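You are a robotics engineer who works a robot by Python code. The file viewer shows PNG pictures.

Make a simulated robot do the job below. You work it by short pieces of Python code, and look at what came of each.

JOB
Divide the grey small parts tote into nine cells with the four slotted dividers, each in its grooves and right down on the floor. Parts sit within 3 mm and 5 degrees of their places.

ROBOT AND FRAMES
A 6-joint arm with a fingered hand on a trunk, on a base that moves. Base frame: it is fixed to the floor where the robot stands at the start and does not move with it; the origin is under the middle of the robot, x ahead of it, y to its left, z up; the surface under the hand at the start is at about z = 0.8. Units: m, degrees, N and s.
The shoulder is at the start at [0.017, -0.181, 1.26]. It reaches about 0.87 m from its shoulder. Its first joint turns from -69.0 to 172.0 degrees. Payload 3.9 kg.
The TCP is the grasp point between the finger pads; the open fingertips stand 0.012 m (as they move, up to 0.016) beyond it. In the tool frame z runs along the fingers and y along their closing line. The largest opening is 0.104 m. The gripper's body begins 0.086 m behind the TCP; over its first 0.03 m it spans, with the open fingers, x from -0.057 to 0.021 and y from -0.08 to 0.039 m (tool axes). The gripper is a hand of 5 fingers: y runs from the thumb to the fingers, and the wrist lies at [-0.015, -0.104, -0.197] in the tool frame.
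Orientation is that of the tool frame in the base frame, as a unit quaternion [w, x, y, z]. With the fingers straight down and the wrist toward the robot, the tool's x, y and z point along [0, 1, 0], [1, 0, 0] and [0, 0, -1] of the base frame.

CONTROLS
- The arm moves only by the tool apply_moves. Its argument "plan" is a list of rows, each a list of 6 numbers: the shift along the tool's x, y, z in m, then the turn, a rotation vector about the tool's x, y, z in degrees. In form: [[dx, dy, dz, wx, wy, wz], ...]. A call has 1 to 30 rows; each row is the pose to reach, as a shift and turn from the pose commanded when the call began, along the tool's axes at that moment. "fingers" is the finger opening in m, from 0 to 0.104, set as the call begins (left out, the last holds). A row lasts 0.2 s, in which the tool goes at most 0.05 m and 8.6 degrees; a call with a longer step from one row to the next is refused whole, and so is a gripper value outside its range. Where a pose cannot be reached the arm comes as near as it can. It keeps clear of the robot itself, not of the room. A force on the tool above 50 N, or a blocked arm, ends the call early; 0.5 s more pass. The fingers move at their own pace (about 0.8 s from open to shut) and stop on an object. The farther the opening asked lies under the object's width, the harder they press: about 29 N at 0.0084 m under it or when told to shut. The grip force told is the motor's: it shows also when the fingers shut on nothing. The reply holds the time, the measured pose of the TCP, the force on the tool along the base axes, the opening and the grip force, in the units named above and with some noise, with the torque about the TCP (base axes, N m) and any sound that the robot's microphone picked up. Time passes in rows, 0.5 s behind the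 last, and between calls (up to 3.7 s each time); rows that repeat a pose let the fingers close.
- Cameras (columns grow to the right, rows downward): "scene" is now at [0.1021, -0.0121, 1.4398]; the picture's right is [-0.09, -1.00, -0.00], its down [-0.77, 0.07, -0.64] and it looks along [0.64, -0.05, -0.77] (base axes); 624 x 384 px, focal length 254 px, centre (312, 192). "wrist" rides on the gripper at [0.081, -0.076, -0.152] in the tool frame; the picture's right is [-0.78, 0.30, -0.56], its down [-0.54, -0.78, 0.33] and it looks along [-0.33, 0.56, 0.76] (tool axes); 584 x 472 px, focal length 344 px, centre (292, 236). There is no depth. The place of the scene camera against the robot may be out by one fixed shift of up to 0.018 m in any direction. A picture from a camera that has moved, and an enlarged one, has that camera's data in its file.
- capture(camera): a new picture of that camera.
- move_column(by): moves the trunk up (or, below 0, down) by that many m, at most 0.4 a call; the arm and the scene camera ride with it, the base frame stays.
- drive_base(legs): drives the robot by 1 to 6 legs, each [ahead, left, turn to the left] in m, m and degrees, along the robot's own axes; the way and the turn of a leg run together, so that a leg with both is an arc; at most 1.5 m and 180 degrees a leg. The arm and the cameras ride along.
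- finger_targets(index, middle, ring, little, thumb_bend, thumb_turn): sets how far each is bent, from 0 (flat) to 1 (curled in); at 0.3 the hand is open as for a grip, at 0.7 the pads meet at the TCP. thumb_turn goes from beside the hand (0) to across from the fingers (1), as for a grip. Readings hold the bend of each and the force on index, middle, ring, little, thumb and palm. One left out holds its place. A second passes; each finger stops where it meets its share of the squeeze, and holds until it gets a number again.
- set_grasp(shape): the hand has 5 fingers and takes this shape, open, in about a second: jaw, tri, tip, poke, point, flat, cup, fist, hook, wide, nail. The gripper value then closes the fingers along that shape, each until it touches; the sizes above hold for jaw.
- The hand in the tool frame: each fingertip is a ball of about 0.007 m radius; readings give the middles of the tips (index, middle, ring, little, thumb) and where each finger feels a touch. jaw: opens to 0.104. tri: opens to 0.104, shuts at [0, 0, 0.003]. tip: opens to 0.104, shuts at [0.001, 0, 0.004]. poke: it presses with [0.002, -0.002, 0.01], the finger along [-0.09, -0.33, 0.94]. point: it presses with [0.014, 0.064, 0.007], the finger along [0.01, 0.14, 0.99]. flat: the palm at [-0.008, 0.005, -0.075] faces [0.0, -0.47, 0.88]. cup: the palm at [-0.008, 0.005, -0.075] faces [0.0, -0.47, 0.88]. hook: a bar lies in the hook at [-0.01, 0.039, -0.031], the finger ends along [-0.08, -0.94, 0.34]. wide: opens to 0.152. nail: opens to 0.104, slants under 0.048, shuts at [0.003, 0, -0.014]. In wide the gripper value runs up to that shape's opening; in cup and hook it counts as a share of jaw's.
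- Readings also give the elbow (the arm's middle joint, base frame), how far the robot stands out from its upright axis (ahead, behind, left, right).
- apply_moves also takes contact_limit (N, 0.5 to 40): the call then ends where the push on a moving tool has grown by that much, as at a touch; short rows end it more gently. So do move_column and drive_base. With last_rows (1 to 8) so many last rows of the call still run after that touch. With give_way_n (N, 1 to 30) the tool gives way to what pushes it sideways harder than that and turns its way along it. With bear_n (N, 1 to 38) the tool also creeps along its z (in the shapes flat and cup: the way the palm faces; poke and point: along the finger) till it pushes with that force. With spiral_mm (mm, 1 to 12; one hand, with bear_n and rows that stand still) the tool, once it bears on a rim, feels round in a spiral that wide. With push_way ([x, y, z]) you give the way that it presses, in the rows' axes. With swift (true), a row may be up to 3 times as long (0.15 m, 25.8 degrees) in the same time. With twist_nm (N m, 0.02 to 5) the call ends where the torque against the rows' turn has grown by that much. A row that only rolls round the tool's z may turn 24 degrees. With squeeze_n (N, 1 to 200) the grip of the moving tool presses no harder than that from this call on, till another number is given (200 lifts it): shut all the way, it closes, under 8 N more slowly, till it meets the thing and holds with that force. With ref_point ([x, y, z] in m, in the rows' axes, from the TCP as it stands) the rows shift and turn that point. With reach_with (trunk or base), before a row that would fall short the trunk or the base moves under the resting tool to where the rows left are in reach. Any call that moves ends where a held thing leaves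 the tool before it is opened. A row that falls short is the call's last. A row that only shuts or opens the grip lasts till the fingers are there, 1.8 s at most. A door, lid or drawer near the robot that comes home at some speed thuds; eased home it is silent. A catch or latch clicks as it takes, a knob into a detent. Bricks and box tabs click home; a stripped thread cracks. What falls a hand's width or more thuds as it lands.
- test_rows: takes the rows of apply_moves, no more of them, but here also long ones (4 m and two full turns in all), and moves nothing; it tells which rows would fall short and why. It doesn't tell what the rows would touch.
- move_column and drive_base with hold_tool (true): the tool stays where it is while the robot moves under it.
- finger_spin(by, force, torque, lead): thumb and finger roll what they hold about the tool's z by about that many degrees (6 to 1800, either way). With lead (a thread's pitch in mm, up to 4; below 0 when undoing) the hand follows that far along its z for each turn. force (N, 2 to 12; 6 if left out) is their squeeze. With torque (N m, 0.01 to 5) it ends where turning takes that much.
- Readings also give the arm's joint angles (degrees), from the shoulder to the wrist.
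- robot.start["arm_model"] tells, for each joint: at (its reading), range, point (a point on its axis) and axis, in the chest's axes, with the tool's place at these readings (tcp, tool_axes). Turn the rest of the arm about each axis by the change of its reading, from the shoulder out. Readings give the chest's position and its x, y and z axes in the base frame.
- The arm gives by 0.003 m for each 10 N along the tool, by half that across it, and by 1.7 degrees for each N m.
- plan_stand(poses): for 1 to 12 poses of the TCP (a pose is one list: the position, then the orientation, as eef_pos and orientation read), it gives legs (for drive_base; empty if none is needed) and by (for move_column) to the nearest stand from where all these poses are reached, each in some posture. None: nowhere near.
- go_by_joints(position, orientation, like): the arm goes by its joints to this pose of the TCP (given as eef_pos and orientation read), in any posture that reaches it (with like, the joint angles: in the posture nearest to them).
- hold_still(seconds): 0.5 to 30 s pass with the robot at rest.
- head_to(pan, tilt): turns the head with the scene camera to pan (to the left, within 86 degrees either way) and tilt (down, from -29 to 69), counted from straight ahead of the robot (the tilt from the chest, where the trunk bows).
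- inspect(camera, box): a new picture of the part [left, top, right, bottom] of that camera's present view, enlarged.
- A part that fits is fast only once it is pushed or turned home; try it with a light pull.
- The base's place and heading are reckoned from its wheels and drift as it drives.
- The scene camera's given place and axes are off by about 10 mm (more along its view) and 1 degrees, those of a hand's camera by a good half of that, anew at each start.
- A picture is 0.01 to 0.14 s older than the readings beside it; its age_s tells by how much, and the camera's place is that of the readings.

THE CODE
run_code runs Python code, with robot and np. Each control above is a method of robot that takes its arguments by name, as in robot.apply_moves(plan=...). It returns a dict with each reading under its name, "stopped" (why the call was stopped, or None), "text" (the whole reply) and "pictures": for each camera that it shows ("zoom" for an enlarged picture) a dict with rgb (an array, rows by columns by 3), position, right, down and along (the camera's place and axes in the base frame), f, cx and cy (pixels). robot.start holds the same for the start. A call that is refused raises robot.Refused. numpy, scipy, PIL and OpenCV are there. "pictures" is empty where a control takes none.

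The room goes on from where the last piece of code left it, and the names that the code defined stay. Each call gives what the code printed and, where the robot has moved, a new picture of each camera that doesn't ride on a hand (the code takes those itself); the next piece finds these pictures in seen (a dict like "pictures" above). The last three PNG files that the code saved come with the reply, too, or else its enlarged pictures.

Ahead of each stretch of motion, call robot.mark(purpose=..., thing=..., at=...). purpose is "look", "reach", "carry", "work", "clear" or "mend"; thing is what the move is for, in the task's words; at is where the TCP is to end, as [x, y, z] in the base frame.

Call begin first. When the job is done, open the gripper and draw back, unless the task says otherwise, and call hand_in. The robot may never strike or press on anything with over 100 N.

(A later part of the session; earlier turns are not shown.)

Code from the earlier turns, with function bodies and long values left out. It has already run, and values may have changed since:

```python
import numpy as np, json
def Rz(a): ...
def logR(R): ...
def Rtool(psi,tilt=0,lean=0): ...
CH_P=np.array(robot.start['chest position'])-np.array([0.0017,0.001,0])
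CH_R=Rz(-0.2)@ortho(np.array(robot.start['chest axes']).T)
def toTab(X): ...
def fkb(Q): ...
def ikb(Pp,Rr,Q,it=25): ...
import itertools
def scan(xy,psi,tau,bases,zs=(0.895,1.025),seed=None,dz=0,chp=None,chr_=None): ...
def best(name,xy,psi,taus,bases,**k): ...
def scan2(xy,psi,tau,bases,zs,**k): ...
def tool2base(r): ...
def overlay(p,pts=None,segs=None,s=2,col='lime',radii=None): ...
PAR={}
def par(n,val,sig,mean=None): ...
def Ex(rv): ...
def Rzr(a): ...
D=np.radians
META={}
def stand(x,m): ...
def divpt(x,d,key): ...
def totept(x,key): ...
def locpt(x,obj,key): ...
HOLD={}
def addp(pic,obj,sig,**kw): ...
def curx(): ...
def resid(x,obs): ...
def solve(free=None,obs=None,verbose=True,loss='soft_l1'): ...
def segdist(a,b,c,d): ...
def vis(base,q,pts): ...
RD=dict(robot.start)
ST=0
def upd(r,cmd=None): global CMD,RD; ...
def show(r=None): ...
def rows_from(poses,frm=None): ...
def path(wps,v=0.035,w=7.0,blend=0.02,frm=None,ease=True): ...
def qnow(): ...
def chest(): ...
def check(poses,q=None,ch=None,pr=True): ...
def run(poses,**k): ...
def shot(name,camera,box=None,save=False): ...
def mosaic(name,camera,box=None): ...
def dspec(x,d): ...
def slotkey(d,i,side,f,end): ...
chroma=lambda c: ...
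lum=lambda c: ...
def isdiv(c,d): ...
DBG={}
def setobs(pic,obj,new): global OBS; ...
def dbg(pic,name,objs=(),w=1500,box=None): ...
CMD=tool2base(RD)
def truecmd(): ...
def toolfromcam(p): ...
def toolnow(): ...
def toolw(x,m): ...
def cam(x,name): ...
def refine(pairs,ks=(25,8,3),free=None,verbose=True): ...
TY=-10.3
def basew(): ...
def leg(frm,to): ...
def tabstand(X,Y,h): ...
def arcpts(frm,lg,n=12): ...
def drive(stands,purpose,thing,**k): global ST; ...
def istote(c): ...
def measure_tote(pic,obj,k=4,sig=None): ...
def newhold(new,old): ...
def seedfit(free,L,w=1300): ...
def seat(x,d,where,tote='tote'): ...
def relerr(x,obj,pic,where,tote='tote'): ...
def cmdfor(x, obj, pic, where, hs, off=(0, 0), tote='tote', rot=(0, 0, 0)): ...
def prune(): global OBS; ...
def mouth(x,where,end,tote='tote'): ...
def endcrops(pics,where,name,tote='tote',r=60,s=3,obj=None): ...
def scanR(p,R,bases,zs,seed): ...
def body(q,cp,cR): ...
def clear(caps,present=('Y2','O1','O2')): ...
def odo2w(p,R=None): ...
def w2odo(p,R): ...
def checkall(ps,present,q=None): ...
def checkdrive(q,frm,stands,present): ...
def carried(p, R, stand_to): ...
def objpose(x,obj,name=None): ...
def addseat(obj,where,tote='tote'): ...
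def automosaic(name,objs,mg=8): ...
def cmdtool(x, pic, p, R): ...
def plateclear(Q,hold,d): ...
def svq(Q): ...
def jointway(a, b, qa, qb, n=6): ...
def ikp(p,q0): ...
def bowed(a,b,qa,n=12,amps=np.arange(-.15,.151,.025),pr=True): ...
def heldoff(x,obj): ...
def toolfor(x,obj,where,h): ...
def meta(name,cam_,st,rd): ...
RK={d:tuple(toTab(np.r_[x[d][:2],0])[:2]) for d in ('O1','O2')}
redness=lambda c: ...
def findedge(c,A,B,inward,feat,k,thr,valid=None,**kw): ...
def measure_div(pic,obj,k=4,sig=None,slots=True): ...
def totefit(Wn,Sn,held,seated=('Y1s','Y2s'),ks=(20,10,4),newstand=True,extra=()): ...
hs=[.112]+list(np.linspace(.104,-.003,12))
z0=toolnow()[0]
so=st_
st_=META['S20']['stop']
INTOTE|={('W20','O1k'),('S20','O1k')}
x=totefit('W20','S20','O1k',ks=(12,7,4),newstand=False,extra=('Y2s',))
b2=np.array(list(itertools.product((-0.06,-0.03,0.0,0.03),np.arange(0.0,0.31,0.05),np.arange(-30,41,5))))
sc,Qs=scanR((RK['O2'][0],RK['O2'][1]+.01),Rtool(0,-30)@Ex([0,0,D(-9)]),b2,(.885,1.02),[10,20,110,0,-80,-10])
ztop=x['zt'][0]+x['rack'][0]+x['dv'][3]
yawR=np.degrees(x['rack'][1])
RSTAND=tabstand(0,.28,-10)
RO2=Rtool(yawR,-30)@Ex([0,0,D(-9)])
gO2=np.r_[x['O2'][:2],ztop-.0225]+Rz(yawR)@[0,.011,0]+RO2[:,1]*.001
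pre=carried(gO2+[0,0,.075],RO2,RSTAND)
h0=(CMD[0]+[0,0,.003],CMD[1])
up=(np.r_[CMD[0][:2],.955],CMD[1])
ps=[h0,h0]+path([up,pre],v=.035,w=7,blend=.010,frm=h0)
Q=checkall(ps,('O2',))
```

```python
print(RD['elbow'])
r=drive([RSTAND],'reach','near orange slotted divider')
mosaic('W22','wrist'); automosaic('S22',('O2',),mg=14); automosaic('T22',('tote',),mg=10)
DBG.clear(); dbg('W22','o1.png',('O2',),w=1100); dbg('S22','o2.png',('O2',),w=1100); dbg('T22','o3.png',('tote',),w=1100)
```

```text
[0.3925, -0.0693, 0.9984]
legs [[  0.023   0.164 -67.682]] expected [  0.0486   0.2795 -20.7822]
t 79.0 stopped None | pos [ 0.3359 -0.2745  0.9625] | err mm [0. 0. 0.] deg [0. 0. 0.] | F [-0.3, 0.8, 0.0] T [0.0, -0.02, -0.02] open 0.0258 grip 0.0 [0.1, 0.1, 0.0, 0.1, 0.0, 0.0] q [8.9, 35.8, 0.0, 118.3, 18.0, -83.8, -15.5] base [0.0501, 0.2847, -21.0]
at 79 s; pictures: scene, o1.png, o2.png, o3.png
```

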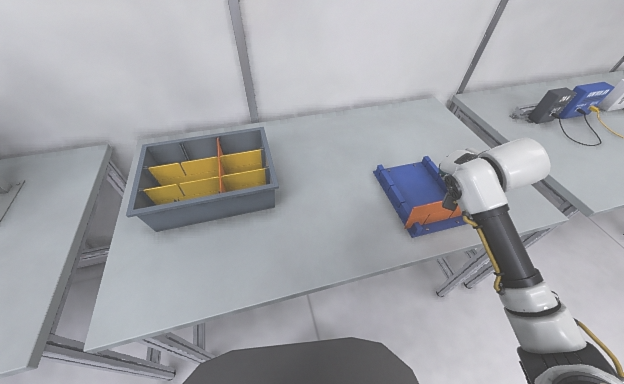

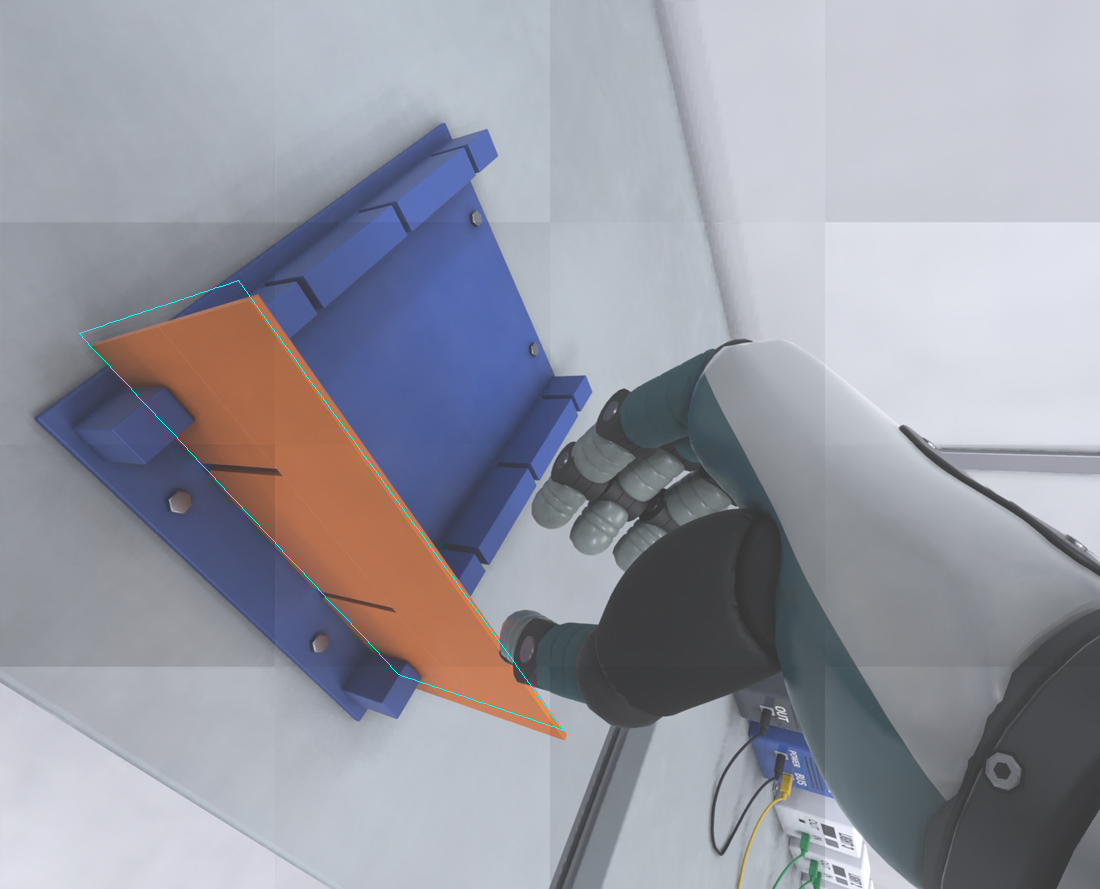

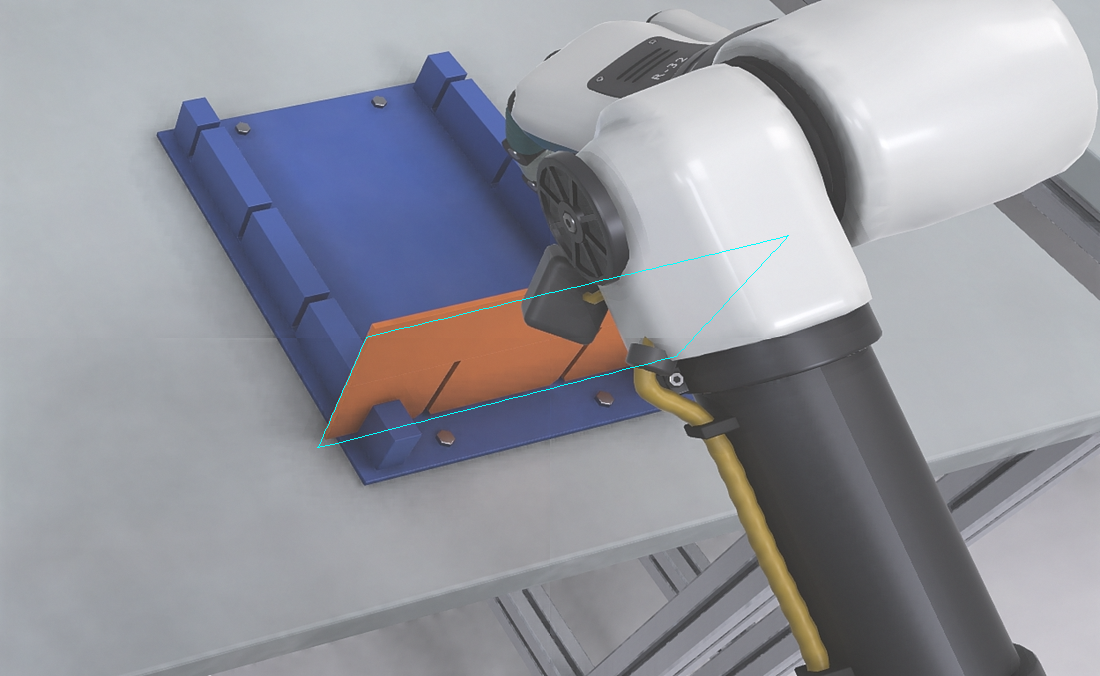

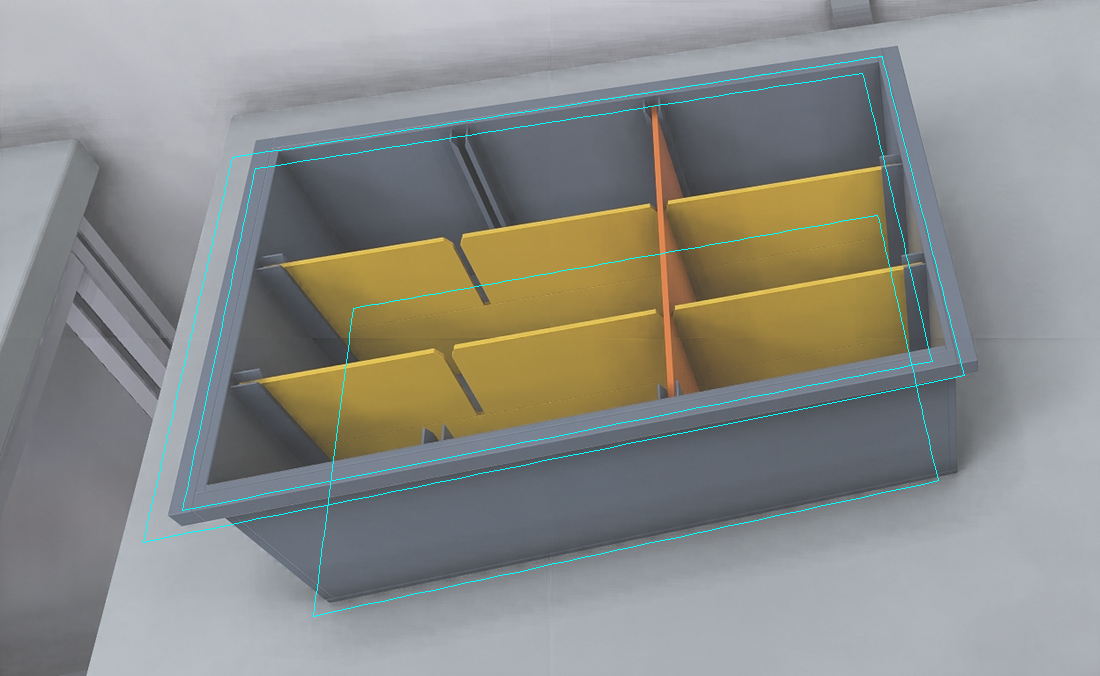

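```python
st_=META['S22']['stop']; sn='st%d'%ST
seedfit([sn,st_],[('S22','O2',dict(TLf=(373,323),BLn=(324,437))),('W22','O2',dict(TLn=(251,299),BLn=(92,346),TRn=(565,739))),('T22','tote',dict(o_FL=(257,140),o_FR=(897,46),o_NL=(168,515),o_NR=(977,360),i_NL=(207,485),i_FL=(278,152)))],w=1100)
INTOTE|={('T22',s_) for s_ in ('Y1s','Y2s','O1s')}
prs=[('W22','O2'),('S22','O2'),('T22','tote'),('T22','Y1s'),('T22','Y2s'),('T22','O1s')]
x=refine(prs,ks=(14,8,4),free=[sn,st_,'h'+st_,'O1s','Y2s'],verbose=True)
dbg('W22','o1.png',('O2',),w=900)
a=cmdtool(x,'W22',gO2+[0,0,.045],RO2); b=cmdtool(x,'W22',gO2,RO2); print(CMD[0],a[0],b[0])
ps=path([a,b],v=.028,w=6,blend=.008); Q=checkall(ps,('O2',)); print(svq(Q))
assert np.linalg.norm((a[0]-CMD[0])[:2])<.025 and np.abs(x[st_][:3]).max()<.005
robot.mark(purpose='reach',thing='near orange slotted divider',at=[float(v_) for v_ in b[0]])
r=run(ps)
assert not r['stopped'] and np.linalg.norm(r['wrist_force'])<4
r=run([CMD],fingers=0.0); print(r['fingertips'],r['touch'])
shot('w23','wrist',save=True)
```

```text
chi2 7.1 n 22 it 5
st6 [-7.5709 -0.6252 19.9486] +- [0.6 1.  1.5]
n28 [ 2.3345 -1.0419  0.8485  0.755  -0.4792 -0.927 ] +- [0.8 0.7 0.7 1.9 2.1 1.9]
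chi2 28.6 n 56 it 0
st6 [-6.6251  0.4109 18.884 ] +- [0.2 0.5 0.9]
n28 [ 2.8838 -1.9843  0.5386  0.8342  1.2098 -1.1137] +- [0.5 0.5 0.3 1.  1.  1. ]
hn28 [-0.4519  0.3649 -0.1972] +- [0.5 0.2 0.8]
O1s [0.3134 0.1529 0.0729 0.5532 2.2541 0.3748] +- [0.4 1.  2.5 7.8 6.5 1.8]
Y2s [-0.0237  0.1691  0.3222 -0.103   0.6123  0.0712] +- [0.6 0.4 1.  3.2 8.1 3.2]
[ 0.3359 -0.2745  0.9625] [ 0.3382 -0.285   0.9317] [ 0.3382 -0.285   0.8867]
ik ok True min margin 28.1 max step 4.1 end [  5.  30. 108.  13. -72. -19.]
{'upper': (0.289, 'table'), 'elbow': (0.212, 'table'), 'fore': (0.133, 'O2'), 'wrist': (0.133, 'O2'), 'palm': (0.015, 'O2'), 'cam': (0.094, 'O2')}
[0.0759 0.0864 0.0962 0.0997]
t 80.8 stopped None | pos [ 0.3374 -0.2871  0.8865] | err mm [-0.8 -2.1 -0.2] deg [-0.15 -0.1   0.03] | F [-0.8, -0.1, -0.3] T [-0.01, -0.04, -0.02] open 0.0258 grip 0.1 [0.1, 0.1, 0.1, 0.0, 0.0, 0.1] q [5.1, 30.3, 0.0, 108.5, 12.2, -71.9, -18.7] base [0.0501, 0.2846, -20.9]
t 82.3 stopped None | pos [ 0.3372 -0.2871  0.8864] | err mm [-1.  -2.1 -0.3] deg [-0.04 -0.    0.08] | F [-0.8, -0.5, -0.1] T [-0.02, 0.03, 0.1] open 0.0 grip 29.0 [11.5, 7.1, 4.1, 0.0, 23.9, 0.0] q [5.1, 30.2, 0.0, 108.5, 12.3, -72.0, -18.8] base [0.05, 0.2846, -20.9]
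[[0.0041, 0.0068, 0.0038], [-0.0098, 0.0057, 0.0042], [-0.0283, 0.0037, 0.0014], [-0.0431, 0.0037, -0.012], [-0.0001, -0.0057, 0.0029]] [[0.0053, 0.0029, 0.0041], [-0.0097, 0.0007, 0.0034], [-0.0265, -0.0007, 0.0007], None, [0.0009, -0.0012, 0.0037]]
at 82 s; pictures: scene, o1.png, w23.png
```

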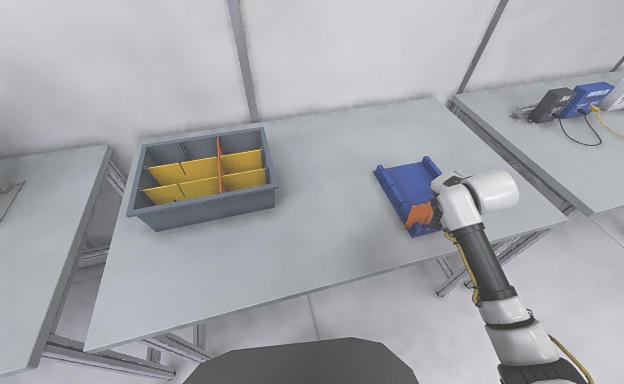

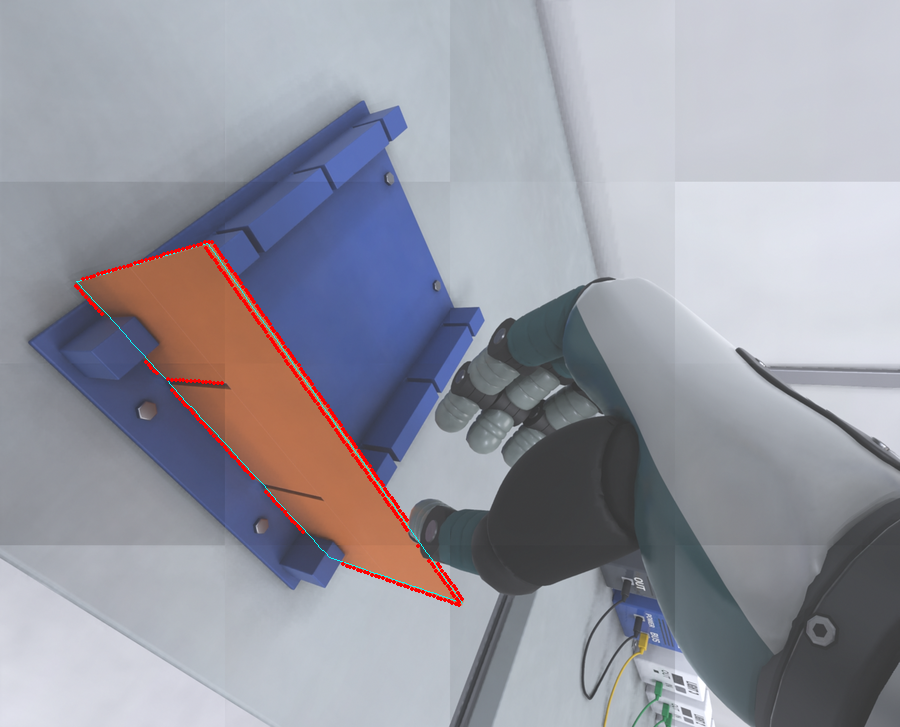

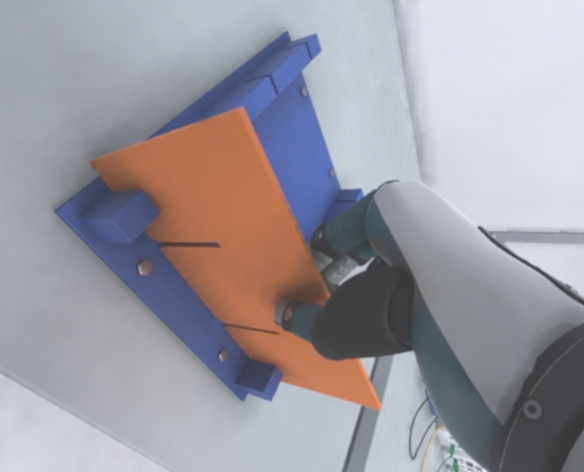

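```python
HOLD['O2h']=RO2.T@Rz(yawR)
par('O2h',np.r_[HOLD['O2h']@[0,-.011,-.005]+[0,.001,0],0,0,0],[.012,.012,.012,.1,.1,.1]); PAR['O2h']['v'][3:]=[-.025,.03,-.05]
x=curx()
TST=tabstand(.03,.24,59); p_,R_=toolfor(x,'O2h','left',.138)
Rs,ts=seat(x,'O2','left'); hov=carried(p_,Rz(3)@Rs@HOLD['O2h'].T,TST); print(hov[0])
up=(np.r_[CMD[0][:2],.965],CMD[1]); s5=(CMD[0]+[0,0,.005],CMD[1])
ps=[s5]+path([up,hov],v=.03,w=7,blend=.012,frm=s5); print(len(ps))
Q=checkall(ps,()); plateclear(Q,HOLD['O2h'],'O2'); checkdrive(Q[-1],basew(),[TST],()); print(np.c_[np.round(Q),svq(Q),[p_[0] for p_ in ps]])
print(robot.test_rows(plan=rows_from(ps))['text']); print(np.array([toTab(np.r_[a[:2],0])[:2] for a in arcpts(basew(),leg(basew(),TST),6)]))
robot.mark(purpose='carry',thing='near orange slotted divider',at=[float(v_) for v_ in ps[-1][0]])
r=run(ps); print(r['fingertips'],r['touch'])
mosaic('W24','wrist'); automosaic('S24',('O2h',),mg=14)
DBG.clear(); dbg('W24','o1.png',('O2h',),w=1100); dbg('S24','o2.png',('O2h',),w=700)
```

```text
[ 0.3936 -0.3057  1.0208]
9
ik ok True min margin 28.5 max step 6.9 end [ 24.  43. 107.  44. -83. -40.]
{'upper': (0.284, 'table'), 'elbow': (0.213, 'table'), 'fore': (0.204, 'table'), 'wrist': (0.221, 'table'), 'palm': (0.133, 'table'), 'cam': (0.167, 'table')}
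plate to arm {'upper': 0.28, 'elbow': 0.19, 'fore': 0.129, 'wrist': 0.129} lowest [0.811 0.824 0.851 0.876 0.894 0.908 0.922 0.936 0.941]
drive {'upper': (0.121, 'tote'), 'elbow': (0.112, 'tote'), 'fore': (0.136, 'tote'), 'wrist': (0.215, 'wall'), 'palm': (0.144, 'tote'), 'cam': (0.178, 'tote')}
[[  5.      31.     109.      13.     -73.     -18.       0.0973   0.3382  -0.285    0.8917]
 [  6.      32.     111.      14.     -75.     -18.       0.0925   0.3382  -0.285    0.9047]
 [  8.      34.     113.      16.     -79.     -17.       0.0833   0.3382  -0.285    0.9309]
 [  9.      36.     115.      19.     -82.     -16.       0.0753   0.3391  -0.2854   0.9562]
 [ 12.      39.     115.      24.     -83.     -19.       0.072    0.3479  -0.2887   0.9745]
 [ 15.      41.     114.      30.     -82.     -24.       0.0722   0.3614  -0.2937   0.9884]
 [ 18.      42.     112.      36.     -82.     -31.       0.074    0.3751  -0.2988   1.0022]
 [ 22.      43.     109.      42.     -82.     -38.       0.0772   0.3888  -0.3039   1.016 ]
 [ 24.      43.     107.      44.     -83.     -40.       0.0786   0.3936  -0.3057   1.0208]]
every row is in reach
fingertips at the last pose, as now bent (base frame): [[0.4, -0.301, 1.014], [0.404, -0.313, 1.021], [0.408, -0.327, 1.033], [0.412, -0.333, 1.052], [0.39, -0.309, 1.018]]
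[[-0.0083  0.2882]
 [-0.0058  0.2754]
 [-0.0003  0.2635]
 [ 0.0078  0.2533]
 [ 0.0181  0.2453]
 [ 0.03    0.24  ]]
t 84.7 stopped None | pos [ 0.3939 -0.307   1.0208] | err mm [ 0.3 -1.3 -0. ] deg [ 0.01 -0.18  0.23] | F [0.6, -0.8, 0.0] T [0.03, 0.0, -0.01] open 0.0 grip 28.9 [18.1, 6.0, 3.2, 0.0, 27.2, 0.0] q [23.8, 42.7, 0.0, 108.1, 43.7, -82.8, -39.9] base [0.05, 0.2846, -20.9]
[[0.0065, 0.0076, 0.005], [-0.0109, 0.0055, 0.0029], [-0.0263, 0.0009, -0.0003], [-0.0431, 0.0037, -0.012], [0.0018, -0.0046, 0.0031]] [[0.008, 0.0051, 0.0032], [-0.0096, -0.0003, 0.0024], [-0.0267, -0.0044, 0.0001], None, [0.0008, 0.0002, 0.003]]
at 85 s; pictures: scene, o1.png, o2.png
```

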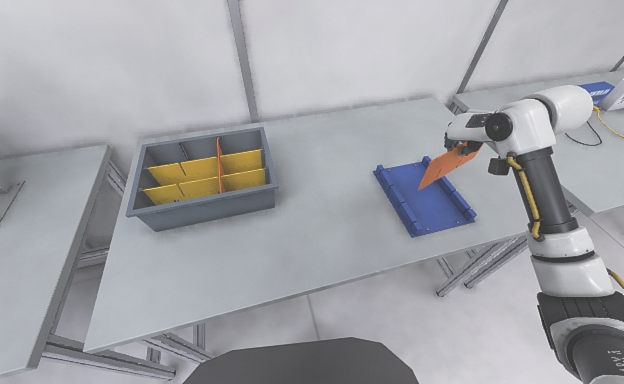

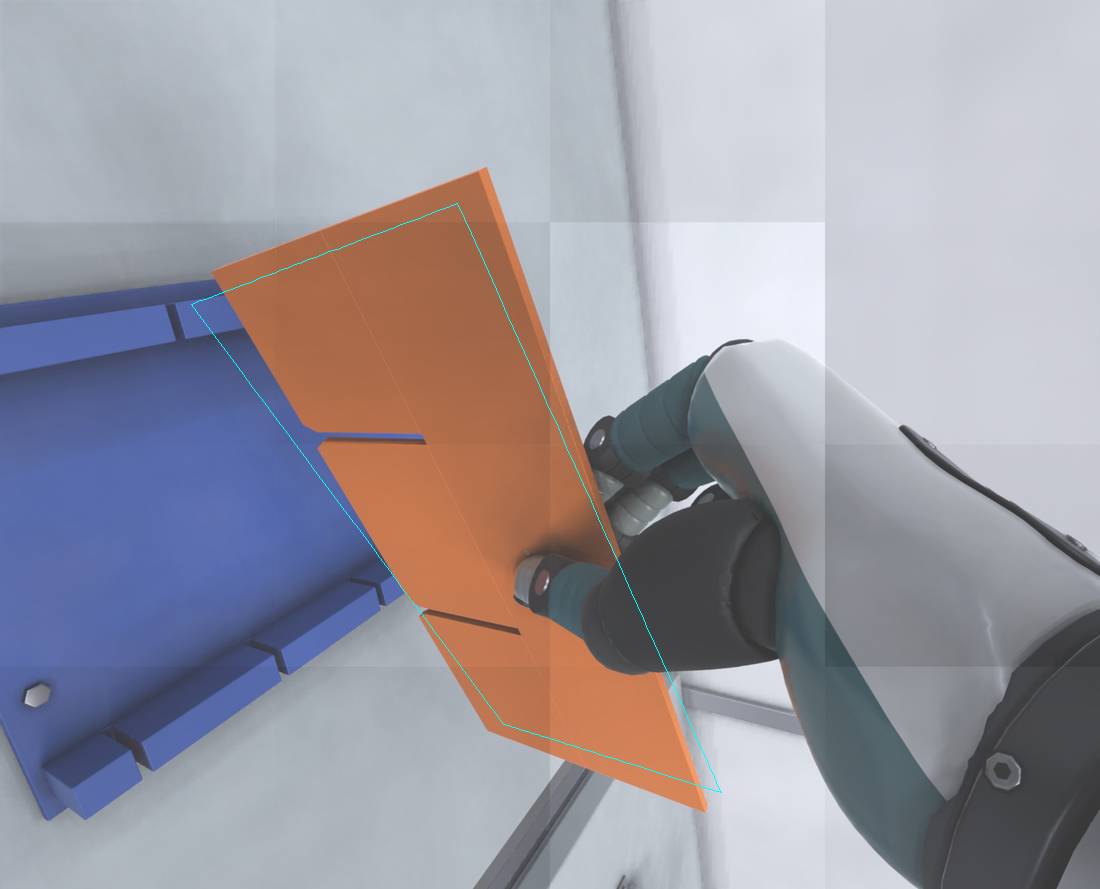

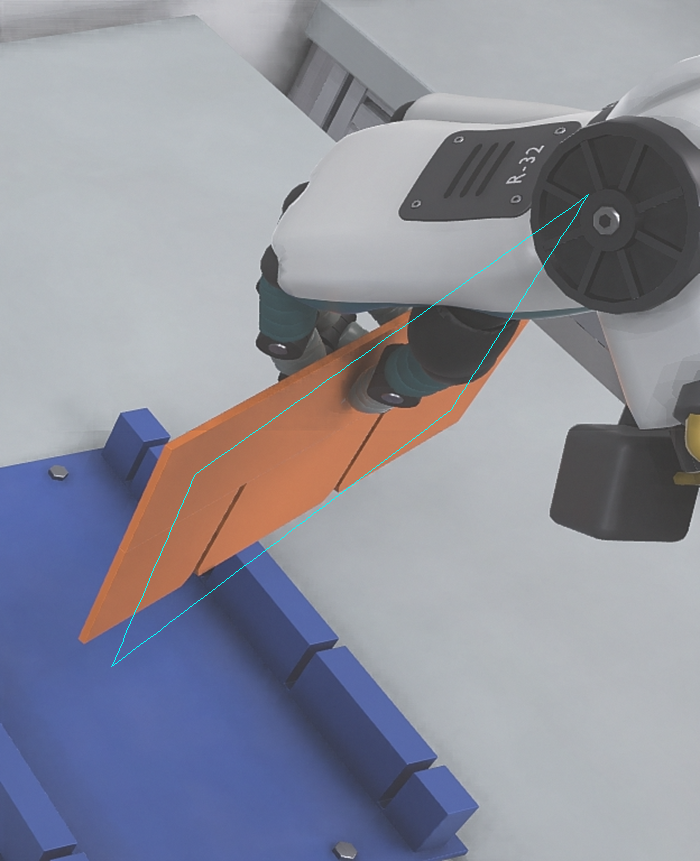

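```python
st_=META['S24']['stop']
seedfit(['O2h'],[('W24','O2h',dict(TLn=(479,171),BLn=(211,274),BRn=(488,731),TRn=(706,812)))],w=1100)
x=refine([('W24','O2h'),('S24','O2h')],ks=(14,8,4),free=['O2h',st_,'h'+st_],verbose=True)
R_,t_=objpose(x,'O2h','W24'); low=min((R_@locpt(x,'O2h',k)+t_)[2] for k in ('BLc','BRc')); print('lowest',low,'rim',x['zt'][0]+x['tt'][2])
assert low>.927
for st in [(.03,.24,59),(.03,.21,62),(.03,.19,64)]:
    T_=tabstand(*st); o=[]
    for h in (.116,0):
        pp=carried(*toolfor(x,'O2h','left',h),T_); q=ikp(pp,qnow()); o.append((np.round(q).astype(int).tolist(),round(float(svq(q)[0]),3)))
    print(st,o,pp[0]-CMD[0],np.degrees(logR(pp[1]@CMD[1].T)))
TST=tabstand(.03,.21,62); checkdrive(qnow(),basew(),[TST],())
r=drive([TST],'carry','near orange slotted divider'); print(r['fingertips'])
newhold('O2i','O2h')
mosaic('W25','wrist'); automosaic('S25',('O2i','tote'),mg=12)
DBG.clear(); dbg('W25','o1.png',('O2i','tote'),w=1100); dbg('S25','o2.png',('O2i','tote'),w=1100)
```

```text
chi2 2.3 n 8 it 7
O2h [  -4.0209    2.0913    8.936   -10.7216    9.3263 -127.0347] +- [0.2 0.5 0.6 2.9 6.1 3.9]
chi2 9.4 n 20 it 0
O2h [  -3.8108    1.6189    8.6405   -8.3226    2.811  -126.3128] +- [0.  0.1 0.1 0.7 1.1 0.8]
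n31 [ 1.7429 -1.1986  1.8391  0.2423  0.8559 -0.3671] +- [0.7 1.  0.9 1.7 1.6 1.2]
hn31 [ 0.4628  0.2714 -0.1589] +- [0.8 0.8 0.8]
lowest 0.9396536651744835 rim 0.9123926352523538
(0.03, 0.24, 59) [([22, 44, 105, 48, -78, -45], 0.081), ([15, 36, 95, 42, -66, -54], 0.11)] [-0.0008 -0.0039 -0.1375] [ 0.4993 -0.0618  4.2372]
(0.03, 0.21, 62) [([23, 44, 103, 46, -78, -44], 0.083), ([16, 36, 93, 41, -65, -52], 0.111)] [-0.0026 -0.0173 -0.1375] [ 0.4974 -0.0749  1.2372]
(0.03, 0.19, 64) [([23, 44, 102, 45, -78, -43], 0.084), ([16, 36, 92, 40, -64, -51], 0.111)] [-0.0041 -0.0271 -0.1375] [ 0.496  -0.0835 -0.7628]
drive {'upper': (0.122, 'tote'), 'elbow': (0.113, 'tote'), 'fore': (0.137, 'tote'), 'wrist': (0.223, 'wall'), 'palm': (0.146, 'tote'), 'cam': (0.179, 'tote')}
legs [[-0.    -0.093 71.518]] expected [ 0.0721  0.2004 50.618 ]
t 88.1 stopped None | pos [0.74   0.3306 1.0199] | err mm [0. 0. 0.] deg [0. 0. 0.] | F [0.2, 0.5, -0.4] T [-0.02, 0.03, 0.01] open 0.0 grip 29.2 [18.0, 6.8, 3.2, 0.1, 28.1, 0.0] q [23.7, 42.7, 0.0, 108.2, 43.6, -82.8, -39.8] base [0.0725, 0.1977, 50.1]
[[0.0048, 0.008, 0.0039], [-0.0116, 0.0043, 0.0041], [-0.0279, 0.0002, -0.0004], [-0.0431, 0.0037, -0.012], [0.0002, -0.004, 0.0034]]
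at 88 s; pictures: scene, o1.png, o2.png
```

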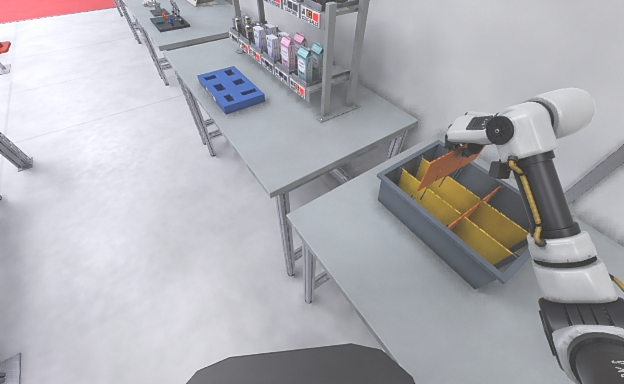

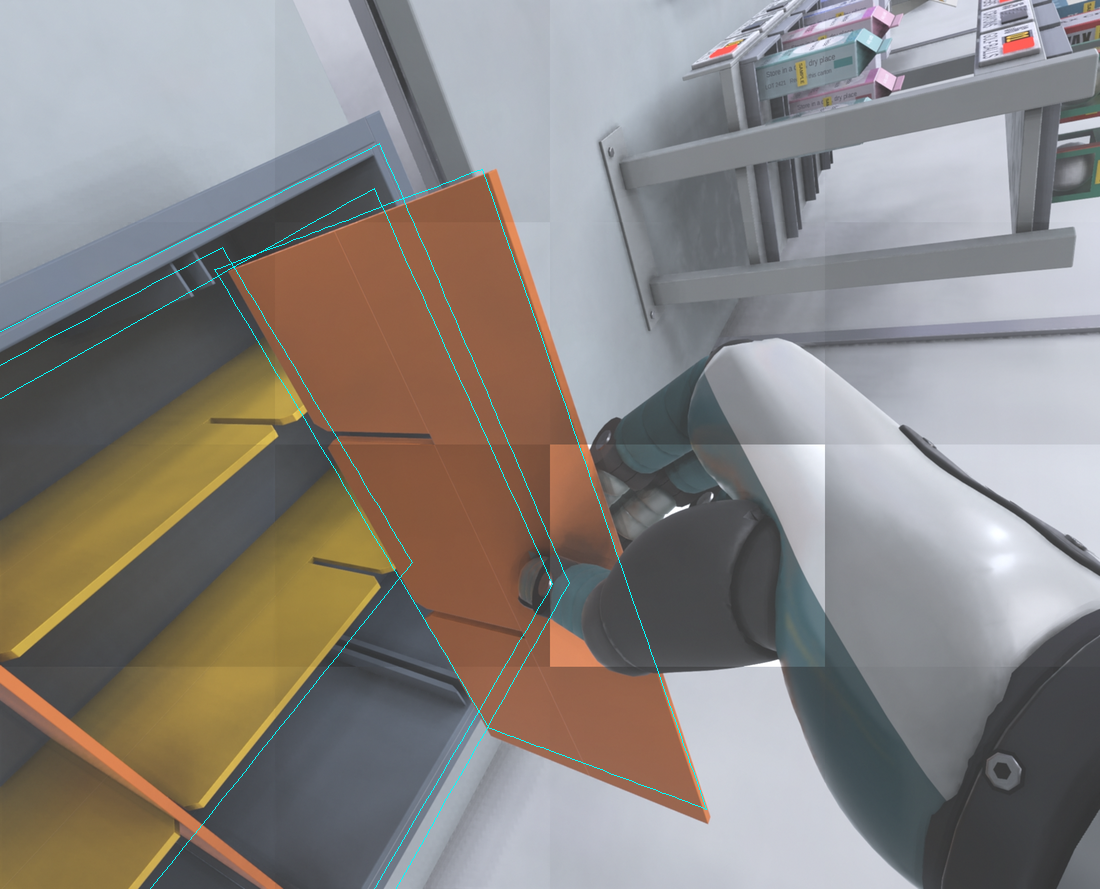

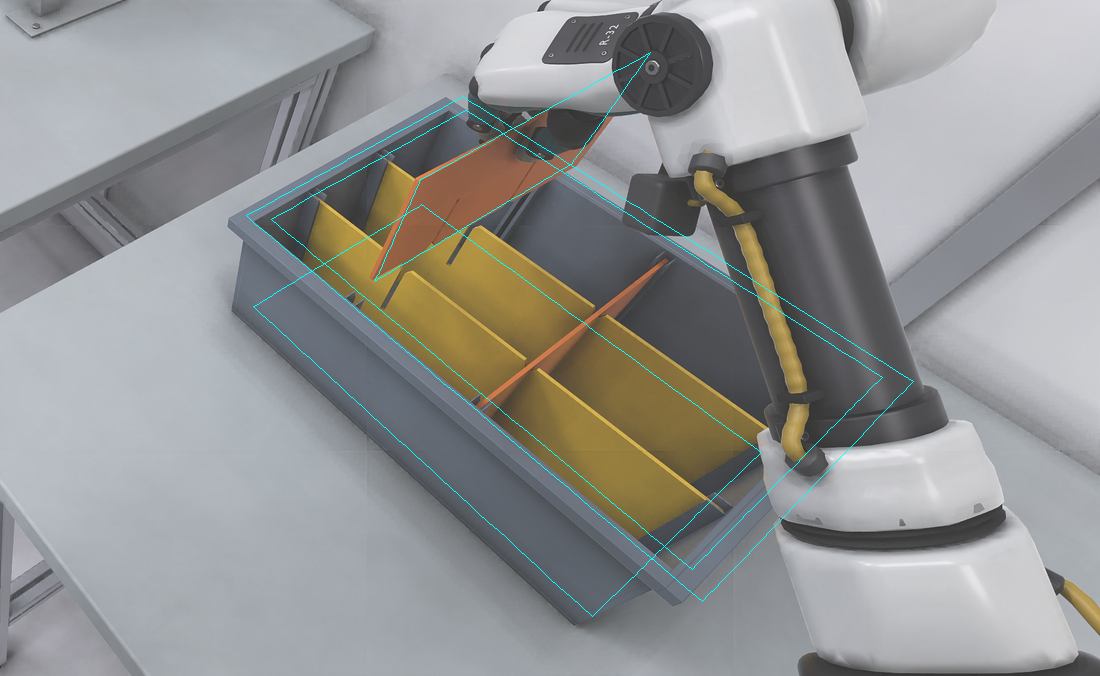

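```python
seedfit(['st%d'%ST,'O2i'],[('S25','tote',dict(o_NL=(228,220),b_NL=(233,312),b_NR=(577,626),o_FL=(447,98),i_NL=(254,223))),('W25','tote',dict(o_NL=(379,112),i_NL=(375,154))),('W25','O2i',dict(TLn=(489,173),BLn=(229,269),BRn=(492,736),TRn=(709,824)))],w=1100)
x=totefit('W25','S25','O2i',seated=('Y1s','Y2s','O1s'))
dbg('W25','o1.png',('O2i','tote','Y1s','Y2s','O1s'),w=1100); dbg('S25','o2.png',('O2i','tote','Y1s','Y2s','O1s'),w=1100)
relerr(x,'O2i','W25','left')
a,b,c=cmdfor(x,'O2i','W25','left',[.130,.116,0])
ps=path([a,b],v=.02,w=3,blend=.006); Q=checkall(ps,()); print(svq(Q)); Q=checkall(path([c],frm=b),(),Q[-1]); print(svq(Q)); print(CMD[0],a[0],b[0],c[0])
Rt_,tt_=objpose(x,'tote'); pw,Rw=odo2w(*c); print('tips in the tote frame when seated',(np.array(RD['fingertips'])@Rw.T+pw-tt_)@Rt_*1000)
```

```text
chi2 22.3 n 22 it 6
st7 [ 3.2529 -4.2119 12.4001] +- [1.1 2.4 4. ]
O2i [  -5.6099    1.5306    8.0321  -16.7076  -22.9844 -150.014 ] +- [0.2 0.5 0.6 3.  6.1 4. ]
chi2 98.5 n 90 it 1
O2i [  -5.5269    1.6401    8.4916  -17.3603  -16.587  -151.9961] +- [0.  0.1 0.1 0.6 0.9 0.6]
n32 [-2.7916 -0.8852 -0.3627  1.1666  0.4358  0.1155] +- [0.3 0.5 0.1 0.5 0.5 0.9]
hn32 [ 0.1921 -0.1946  0.0851] +- [0.5 0.2 0.8]
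st7 [ 5.0217 -2.7003 10.0396] +- [0.3 0.5 0.9]
  big W25 tote ['o_NL', 'o_NR'] [-2.3 -3.2]
  big W25 Y1s ['TLf', 'TRf'] [0.7 1.5]
  big W25 Y1s ['TLn', 'TRn'] [1.4 1.9]
offset from seat (across, along, up) mm {'BLc': array([ -4.3,   2.9, 136. ]), 'BRc': array([-18.4,   3.4, 140. ]), 'TLc': array([ -5.9,   4.9, 135.8]), 'TRc': array([-21. ,   5.4, 140.1])} deg [-1.04 -1.17 -3.54]
ik ok True min margin 31.4 max step 3.3 end [ 26.  39. 102.  44. -82. -47.]
{'upper': (0.111, 'tote'), 'elbow': (0.1, 'tote'), 'fore': (0.123, 'tote'), 'wrist': (0.198, 'wall'), 'palm': (0.122, 'tote'), 'cam': (0.159, 'tote')}
[0.0817 0.0864 0.0895 0.0904]
ik ok True min margin 34.5 max step 3.7 end [ 18.  33.  92.  39. -68. -55.]
{'upper': (0.111, 'tote'), 'elbow': (0.059, 'tote'), 'fore': (0.075, 'tote'), 'wrist': (0.111, 'tote'), 'palm': (0.006, 'tote'), 'cam': (0.043, 'tote')}
[0.093  0.0991 0.1058 0.1128 0.1152]
[0.74   0.3306 1.0199] [0.747  0.3421 1.0121] [0.747  0.3421 0.9981] [0.747  0.3421 0.8821]
tips in the tote frame when seated [[ -9.8705  79.9339  77.1577]
 [  4.8803  81.1795  85.1297]
 [ 17.3982  81.7437  97.2016]
 [ 23.4448  88.8384 114.259 ]
 [ -2.9134  69.7815  80.891 ]]
at 88 s; pictures: o1.png, o2.png
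```

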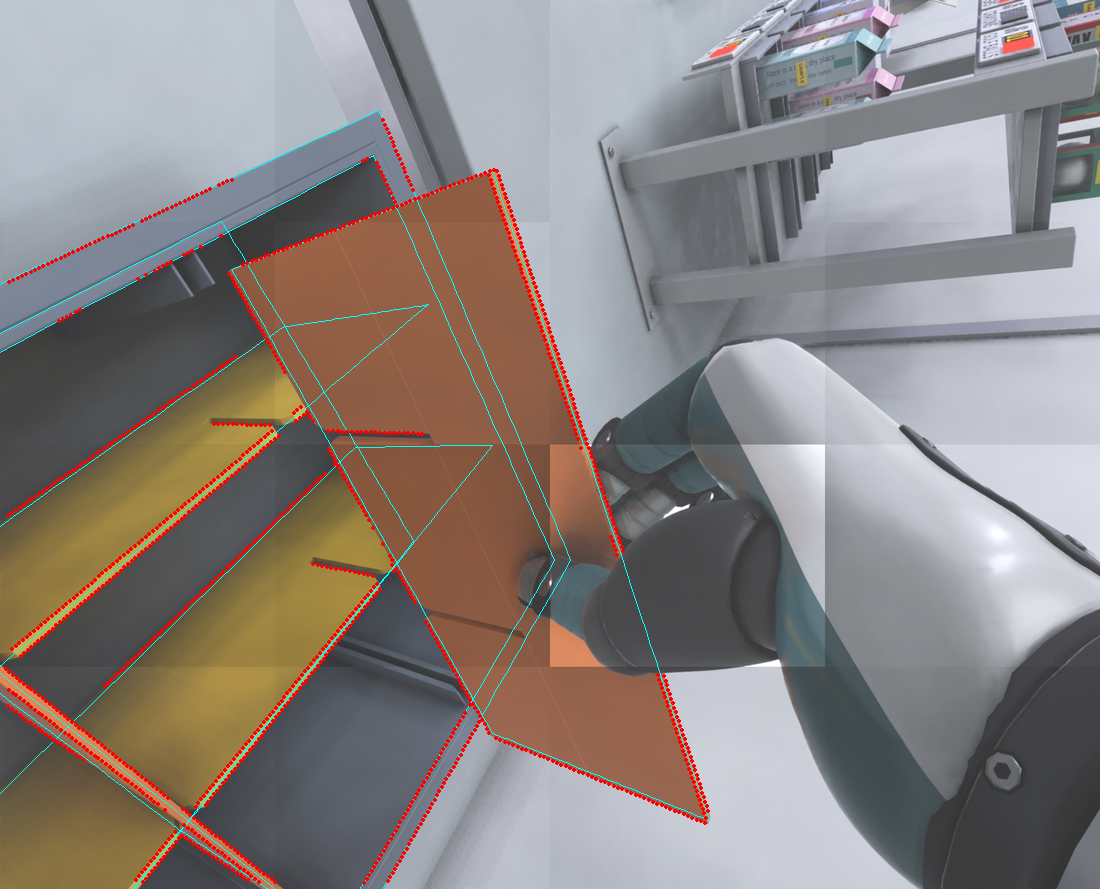

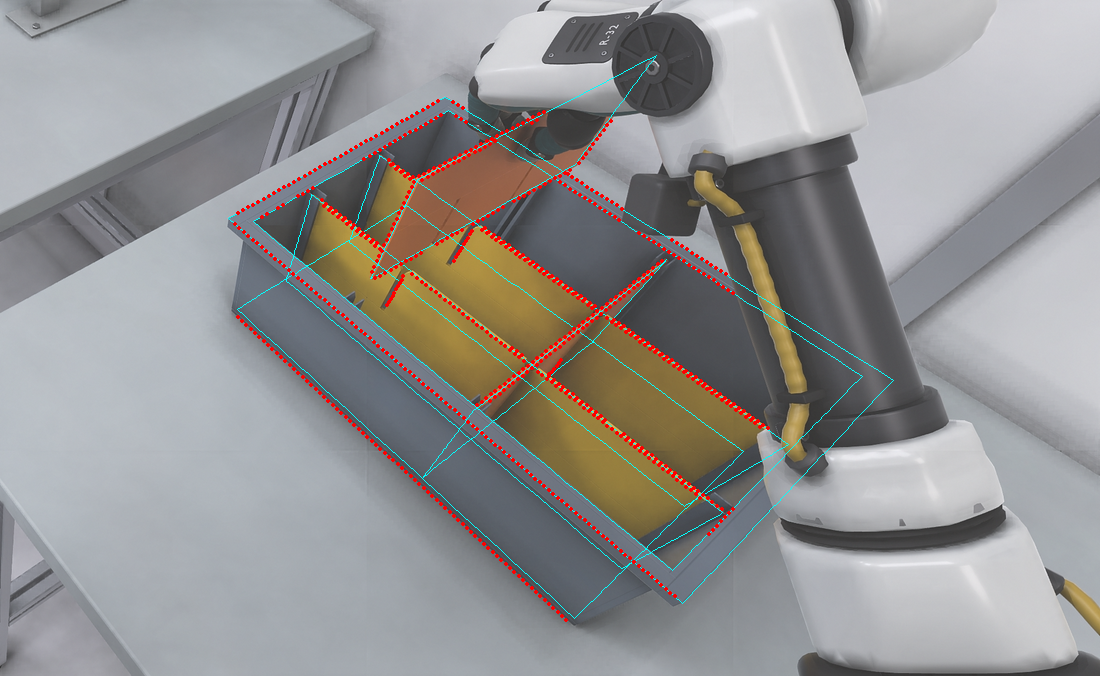

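```python
robot.mark(purpose='carry',thing='near orange slotted divider',at=[float(v_) for v_ in b[0]])
r=run(ps); print(r['fingertips'])
newhold('O2j','O2i'); so=META['S25']['stop']
mosaic('W26','wrist'); automosaic('S26',('O2j','tote'),mg=12); st_=META['S26']['stop']; PAR[st_]['v'][:]=x[so]
x=totefit('W26','S26','O2j',seated=('Y1s','Y2s','O1s'),ks=(26,14,8,4),newstand=False)
dbg('W26','o1.png',('O2j','tote','Y1s','Y2s'),w=1100); dbg('S26','o2.png',('O2j','tote','Y1s','Y2s'),w=1100)
relerr(x,'O2j','W26','left'); print(x['O2j']*1000); endcrops(['W26','S26'],'left','m.png',r=90,s=2)
```

```text
t 90.0 stopped None | pos [0.7488 0.3421 0.998 ] | err mm [ 1.8  0.  -0.1] deg [ 0.09  0.02 -0.01] | F [-0.1, -0.1, -0.4] T [0.01, -0.02, 0.0] open 0.0 grip 29.6 [18.1, 6.6, 3.2, 0.0, 28.2, 0.0] q [26.0, 39.0, 0.0, 102.6, 43.8, -82.8, -46.8] base [0.0724, 0.1978, 50.1]
[[0.0048, 0.008, 0.0039], [-0.0128, 0.0034, 0.003], [-0.0279, 0.0002, -0.0004], [-0.0431, 0.0037, -0.012], [-0.0005, -0.0044, 0.0033]]
chi2 98.3 n 86 it 3
O2j [  -5.6823    1.3487    8.3122  -20.6583  -16.8877 -144.8365] +- [0.  0.1 0.1 0.6 0.9 0.6]
n33 [-2.2964 -1.7817  0.5371 -5.5203  0.2931 -3.2438] +- [0.1 0.1 0.1 0.6 0.5 0.4]
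hn33 [ 0.5048 -0.2065  0.128 ] +- [0.2 0.1 0.2]
  big W26 tote ['i_NL', 'i_NR'] [2.8 3.3]
  big W26 Y1s ['TLn', 'TRn'] [1.7 1.5]
  big W26 Y1s ['BLn', 'BRn'] [1.  1.7]
  big S26 Y1s ['TLn', 'TRn'] [0.6 0.9]
offset from seat (across, along, up) mm {'BLc': array([ -0. ,  -1.7, 115.5]), 'BRc': array([  0.7,  -1.7, 116.5]), 'TLc': array([  0. ,  -1.2, 115.5]), 'TRc': array([  0.7,  -1.2, 116.6])} deg [-0.26  0.03  0.17]
[  -5.6823    1.3487    8.3122  -20.6583  -16.8877 -144.8365]
at 90 s; pictures: scene, o1.png, o2.png, m.png
```

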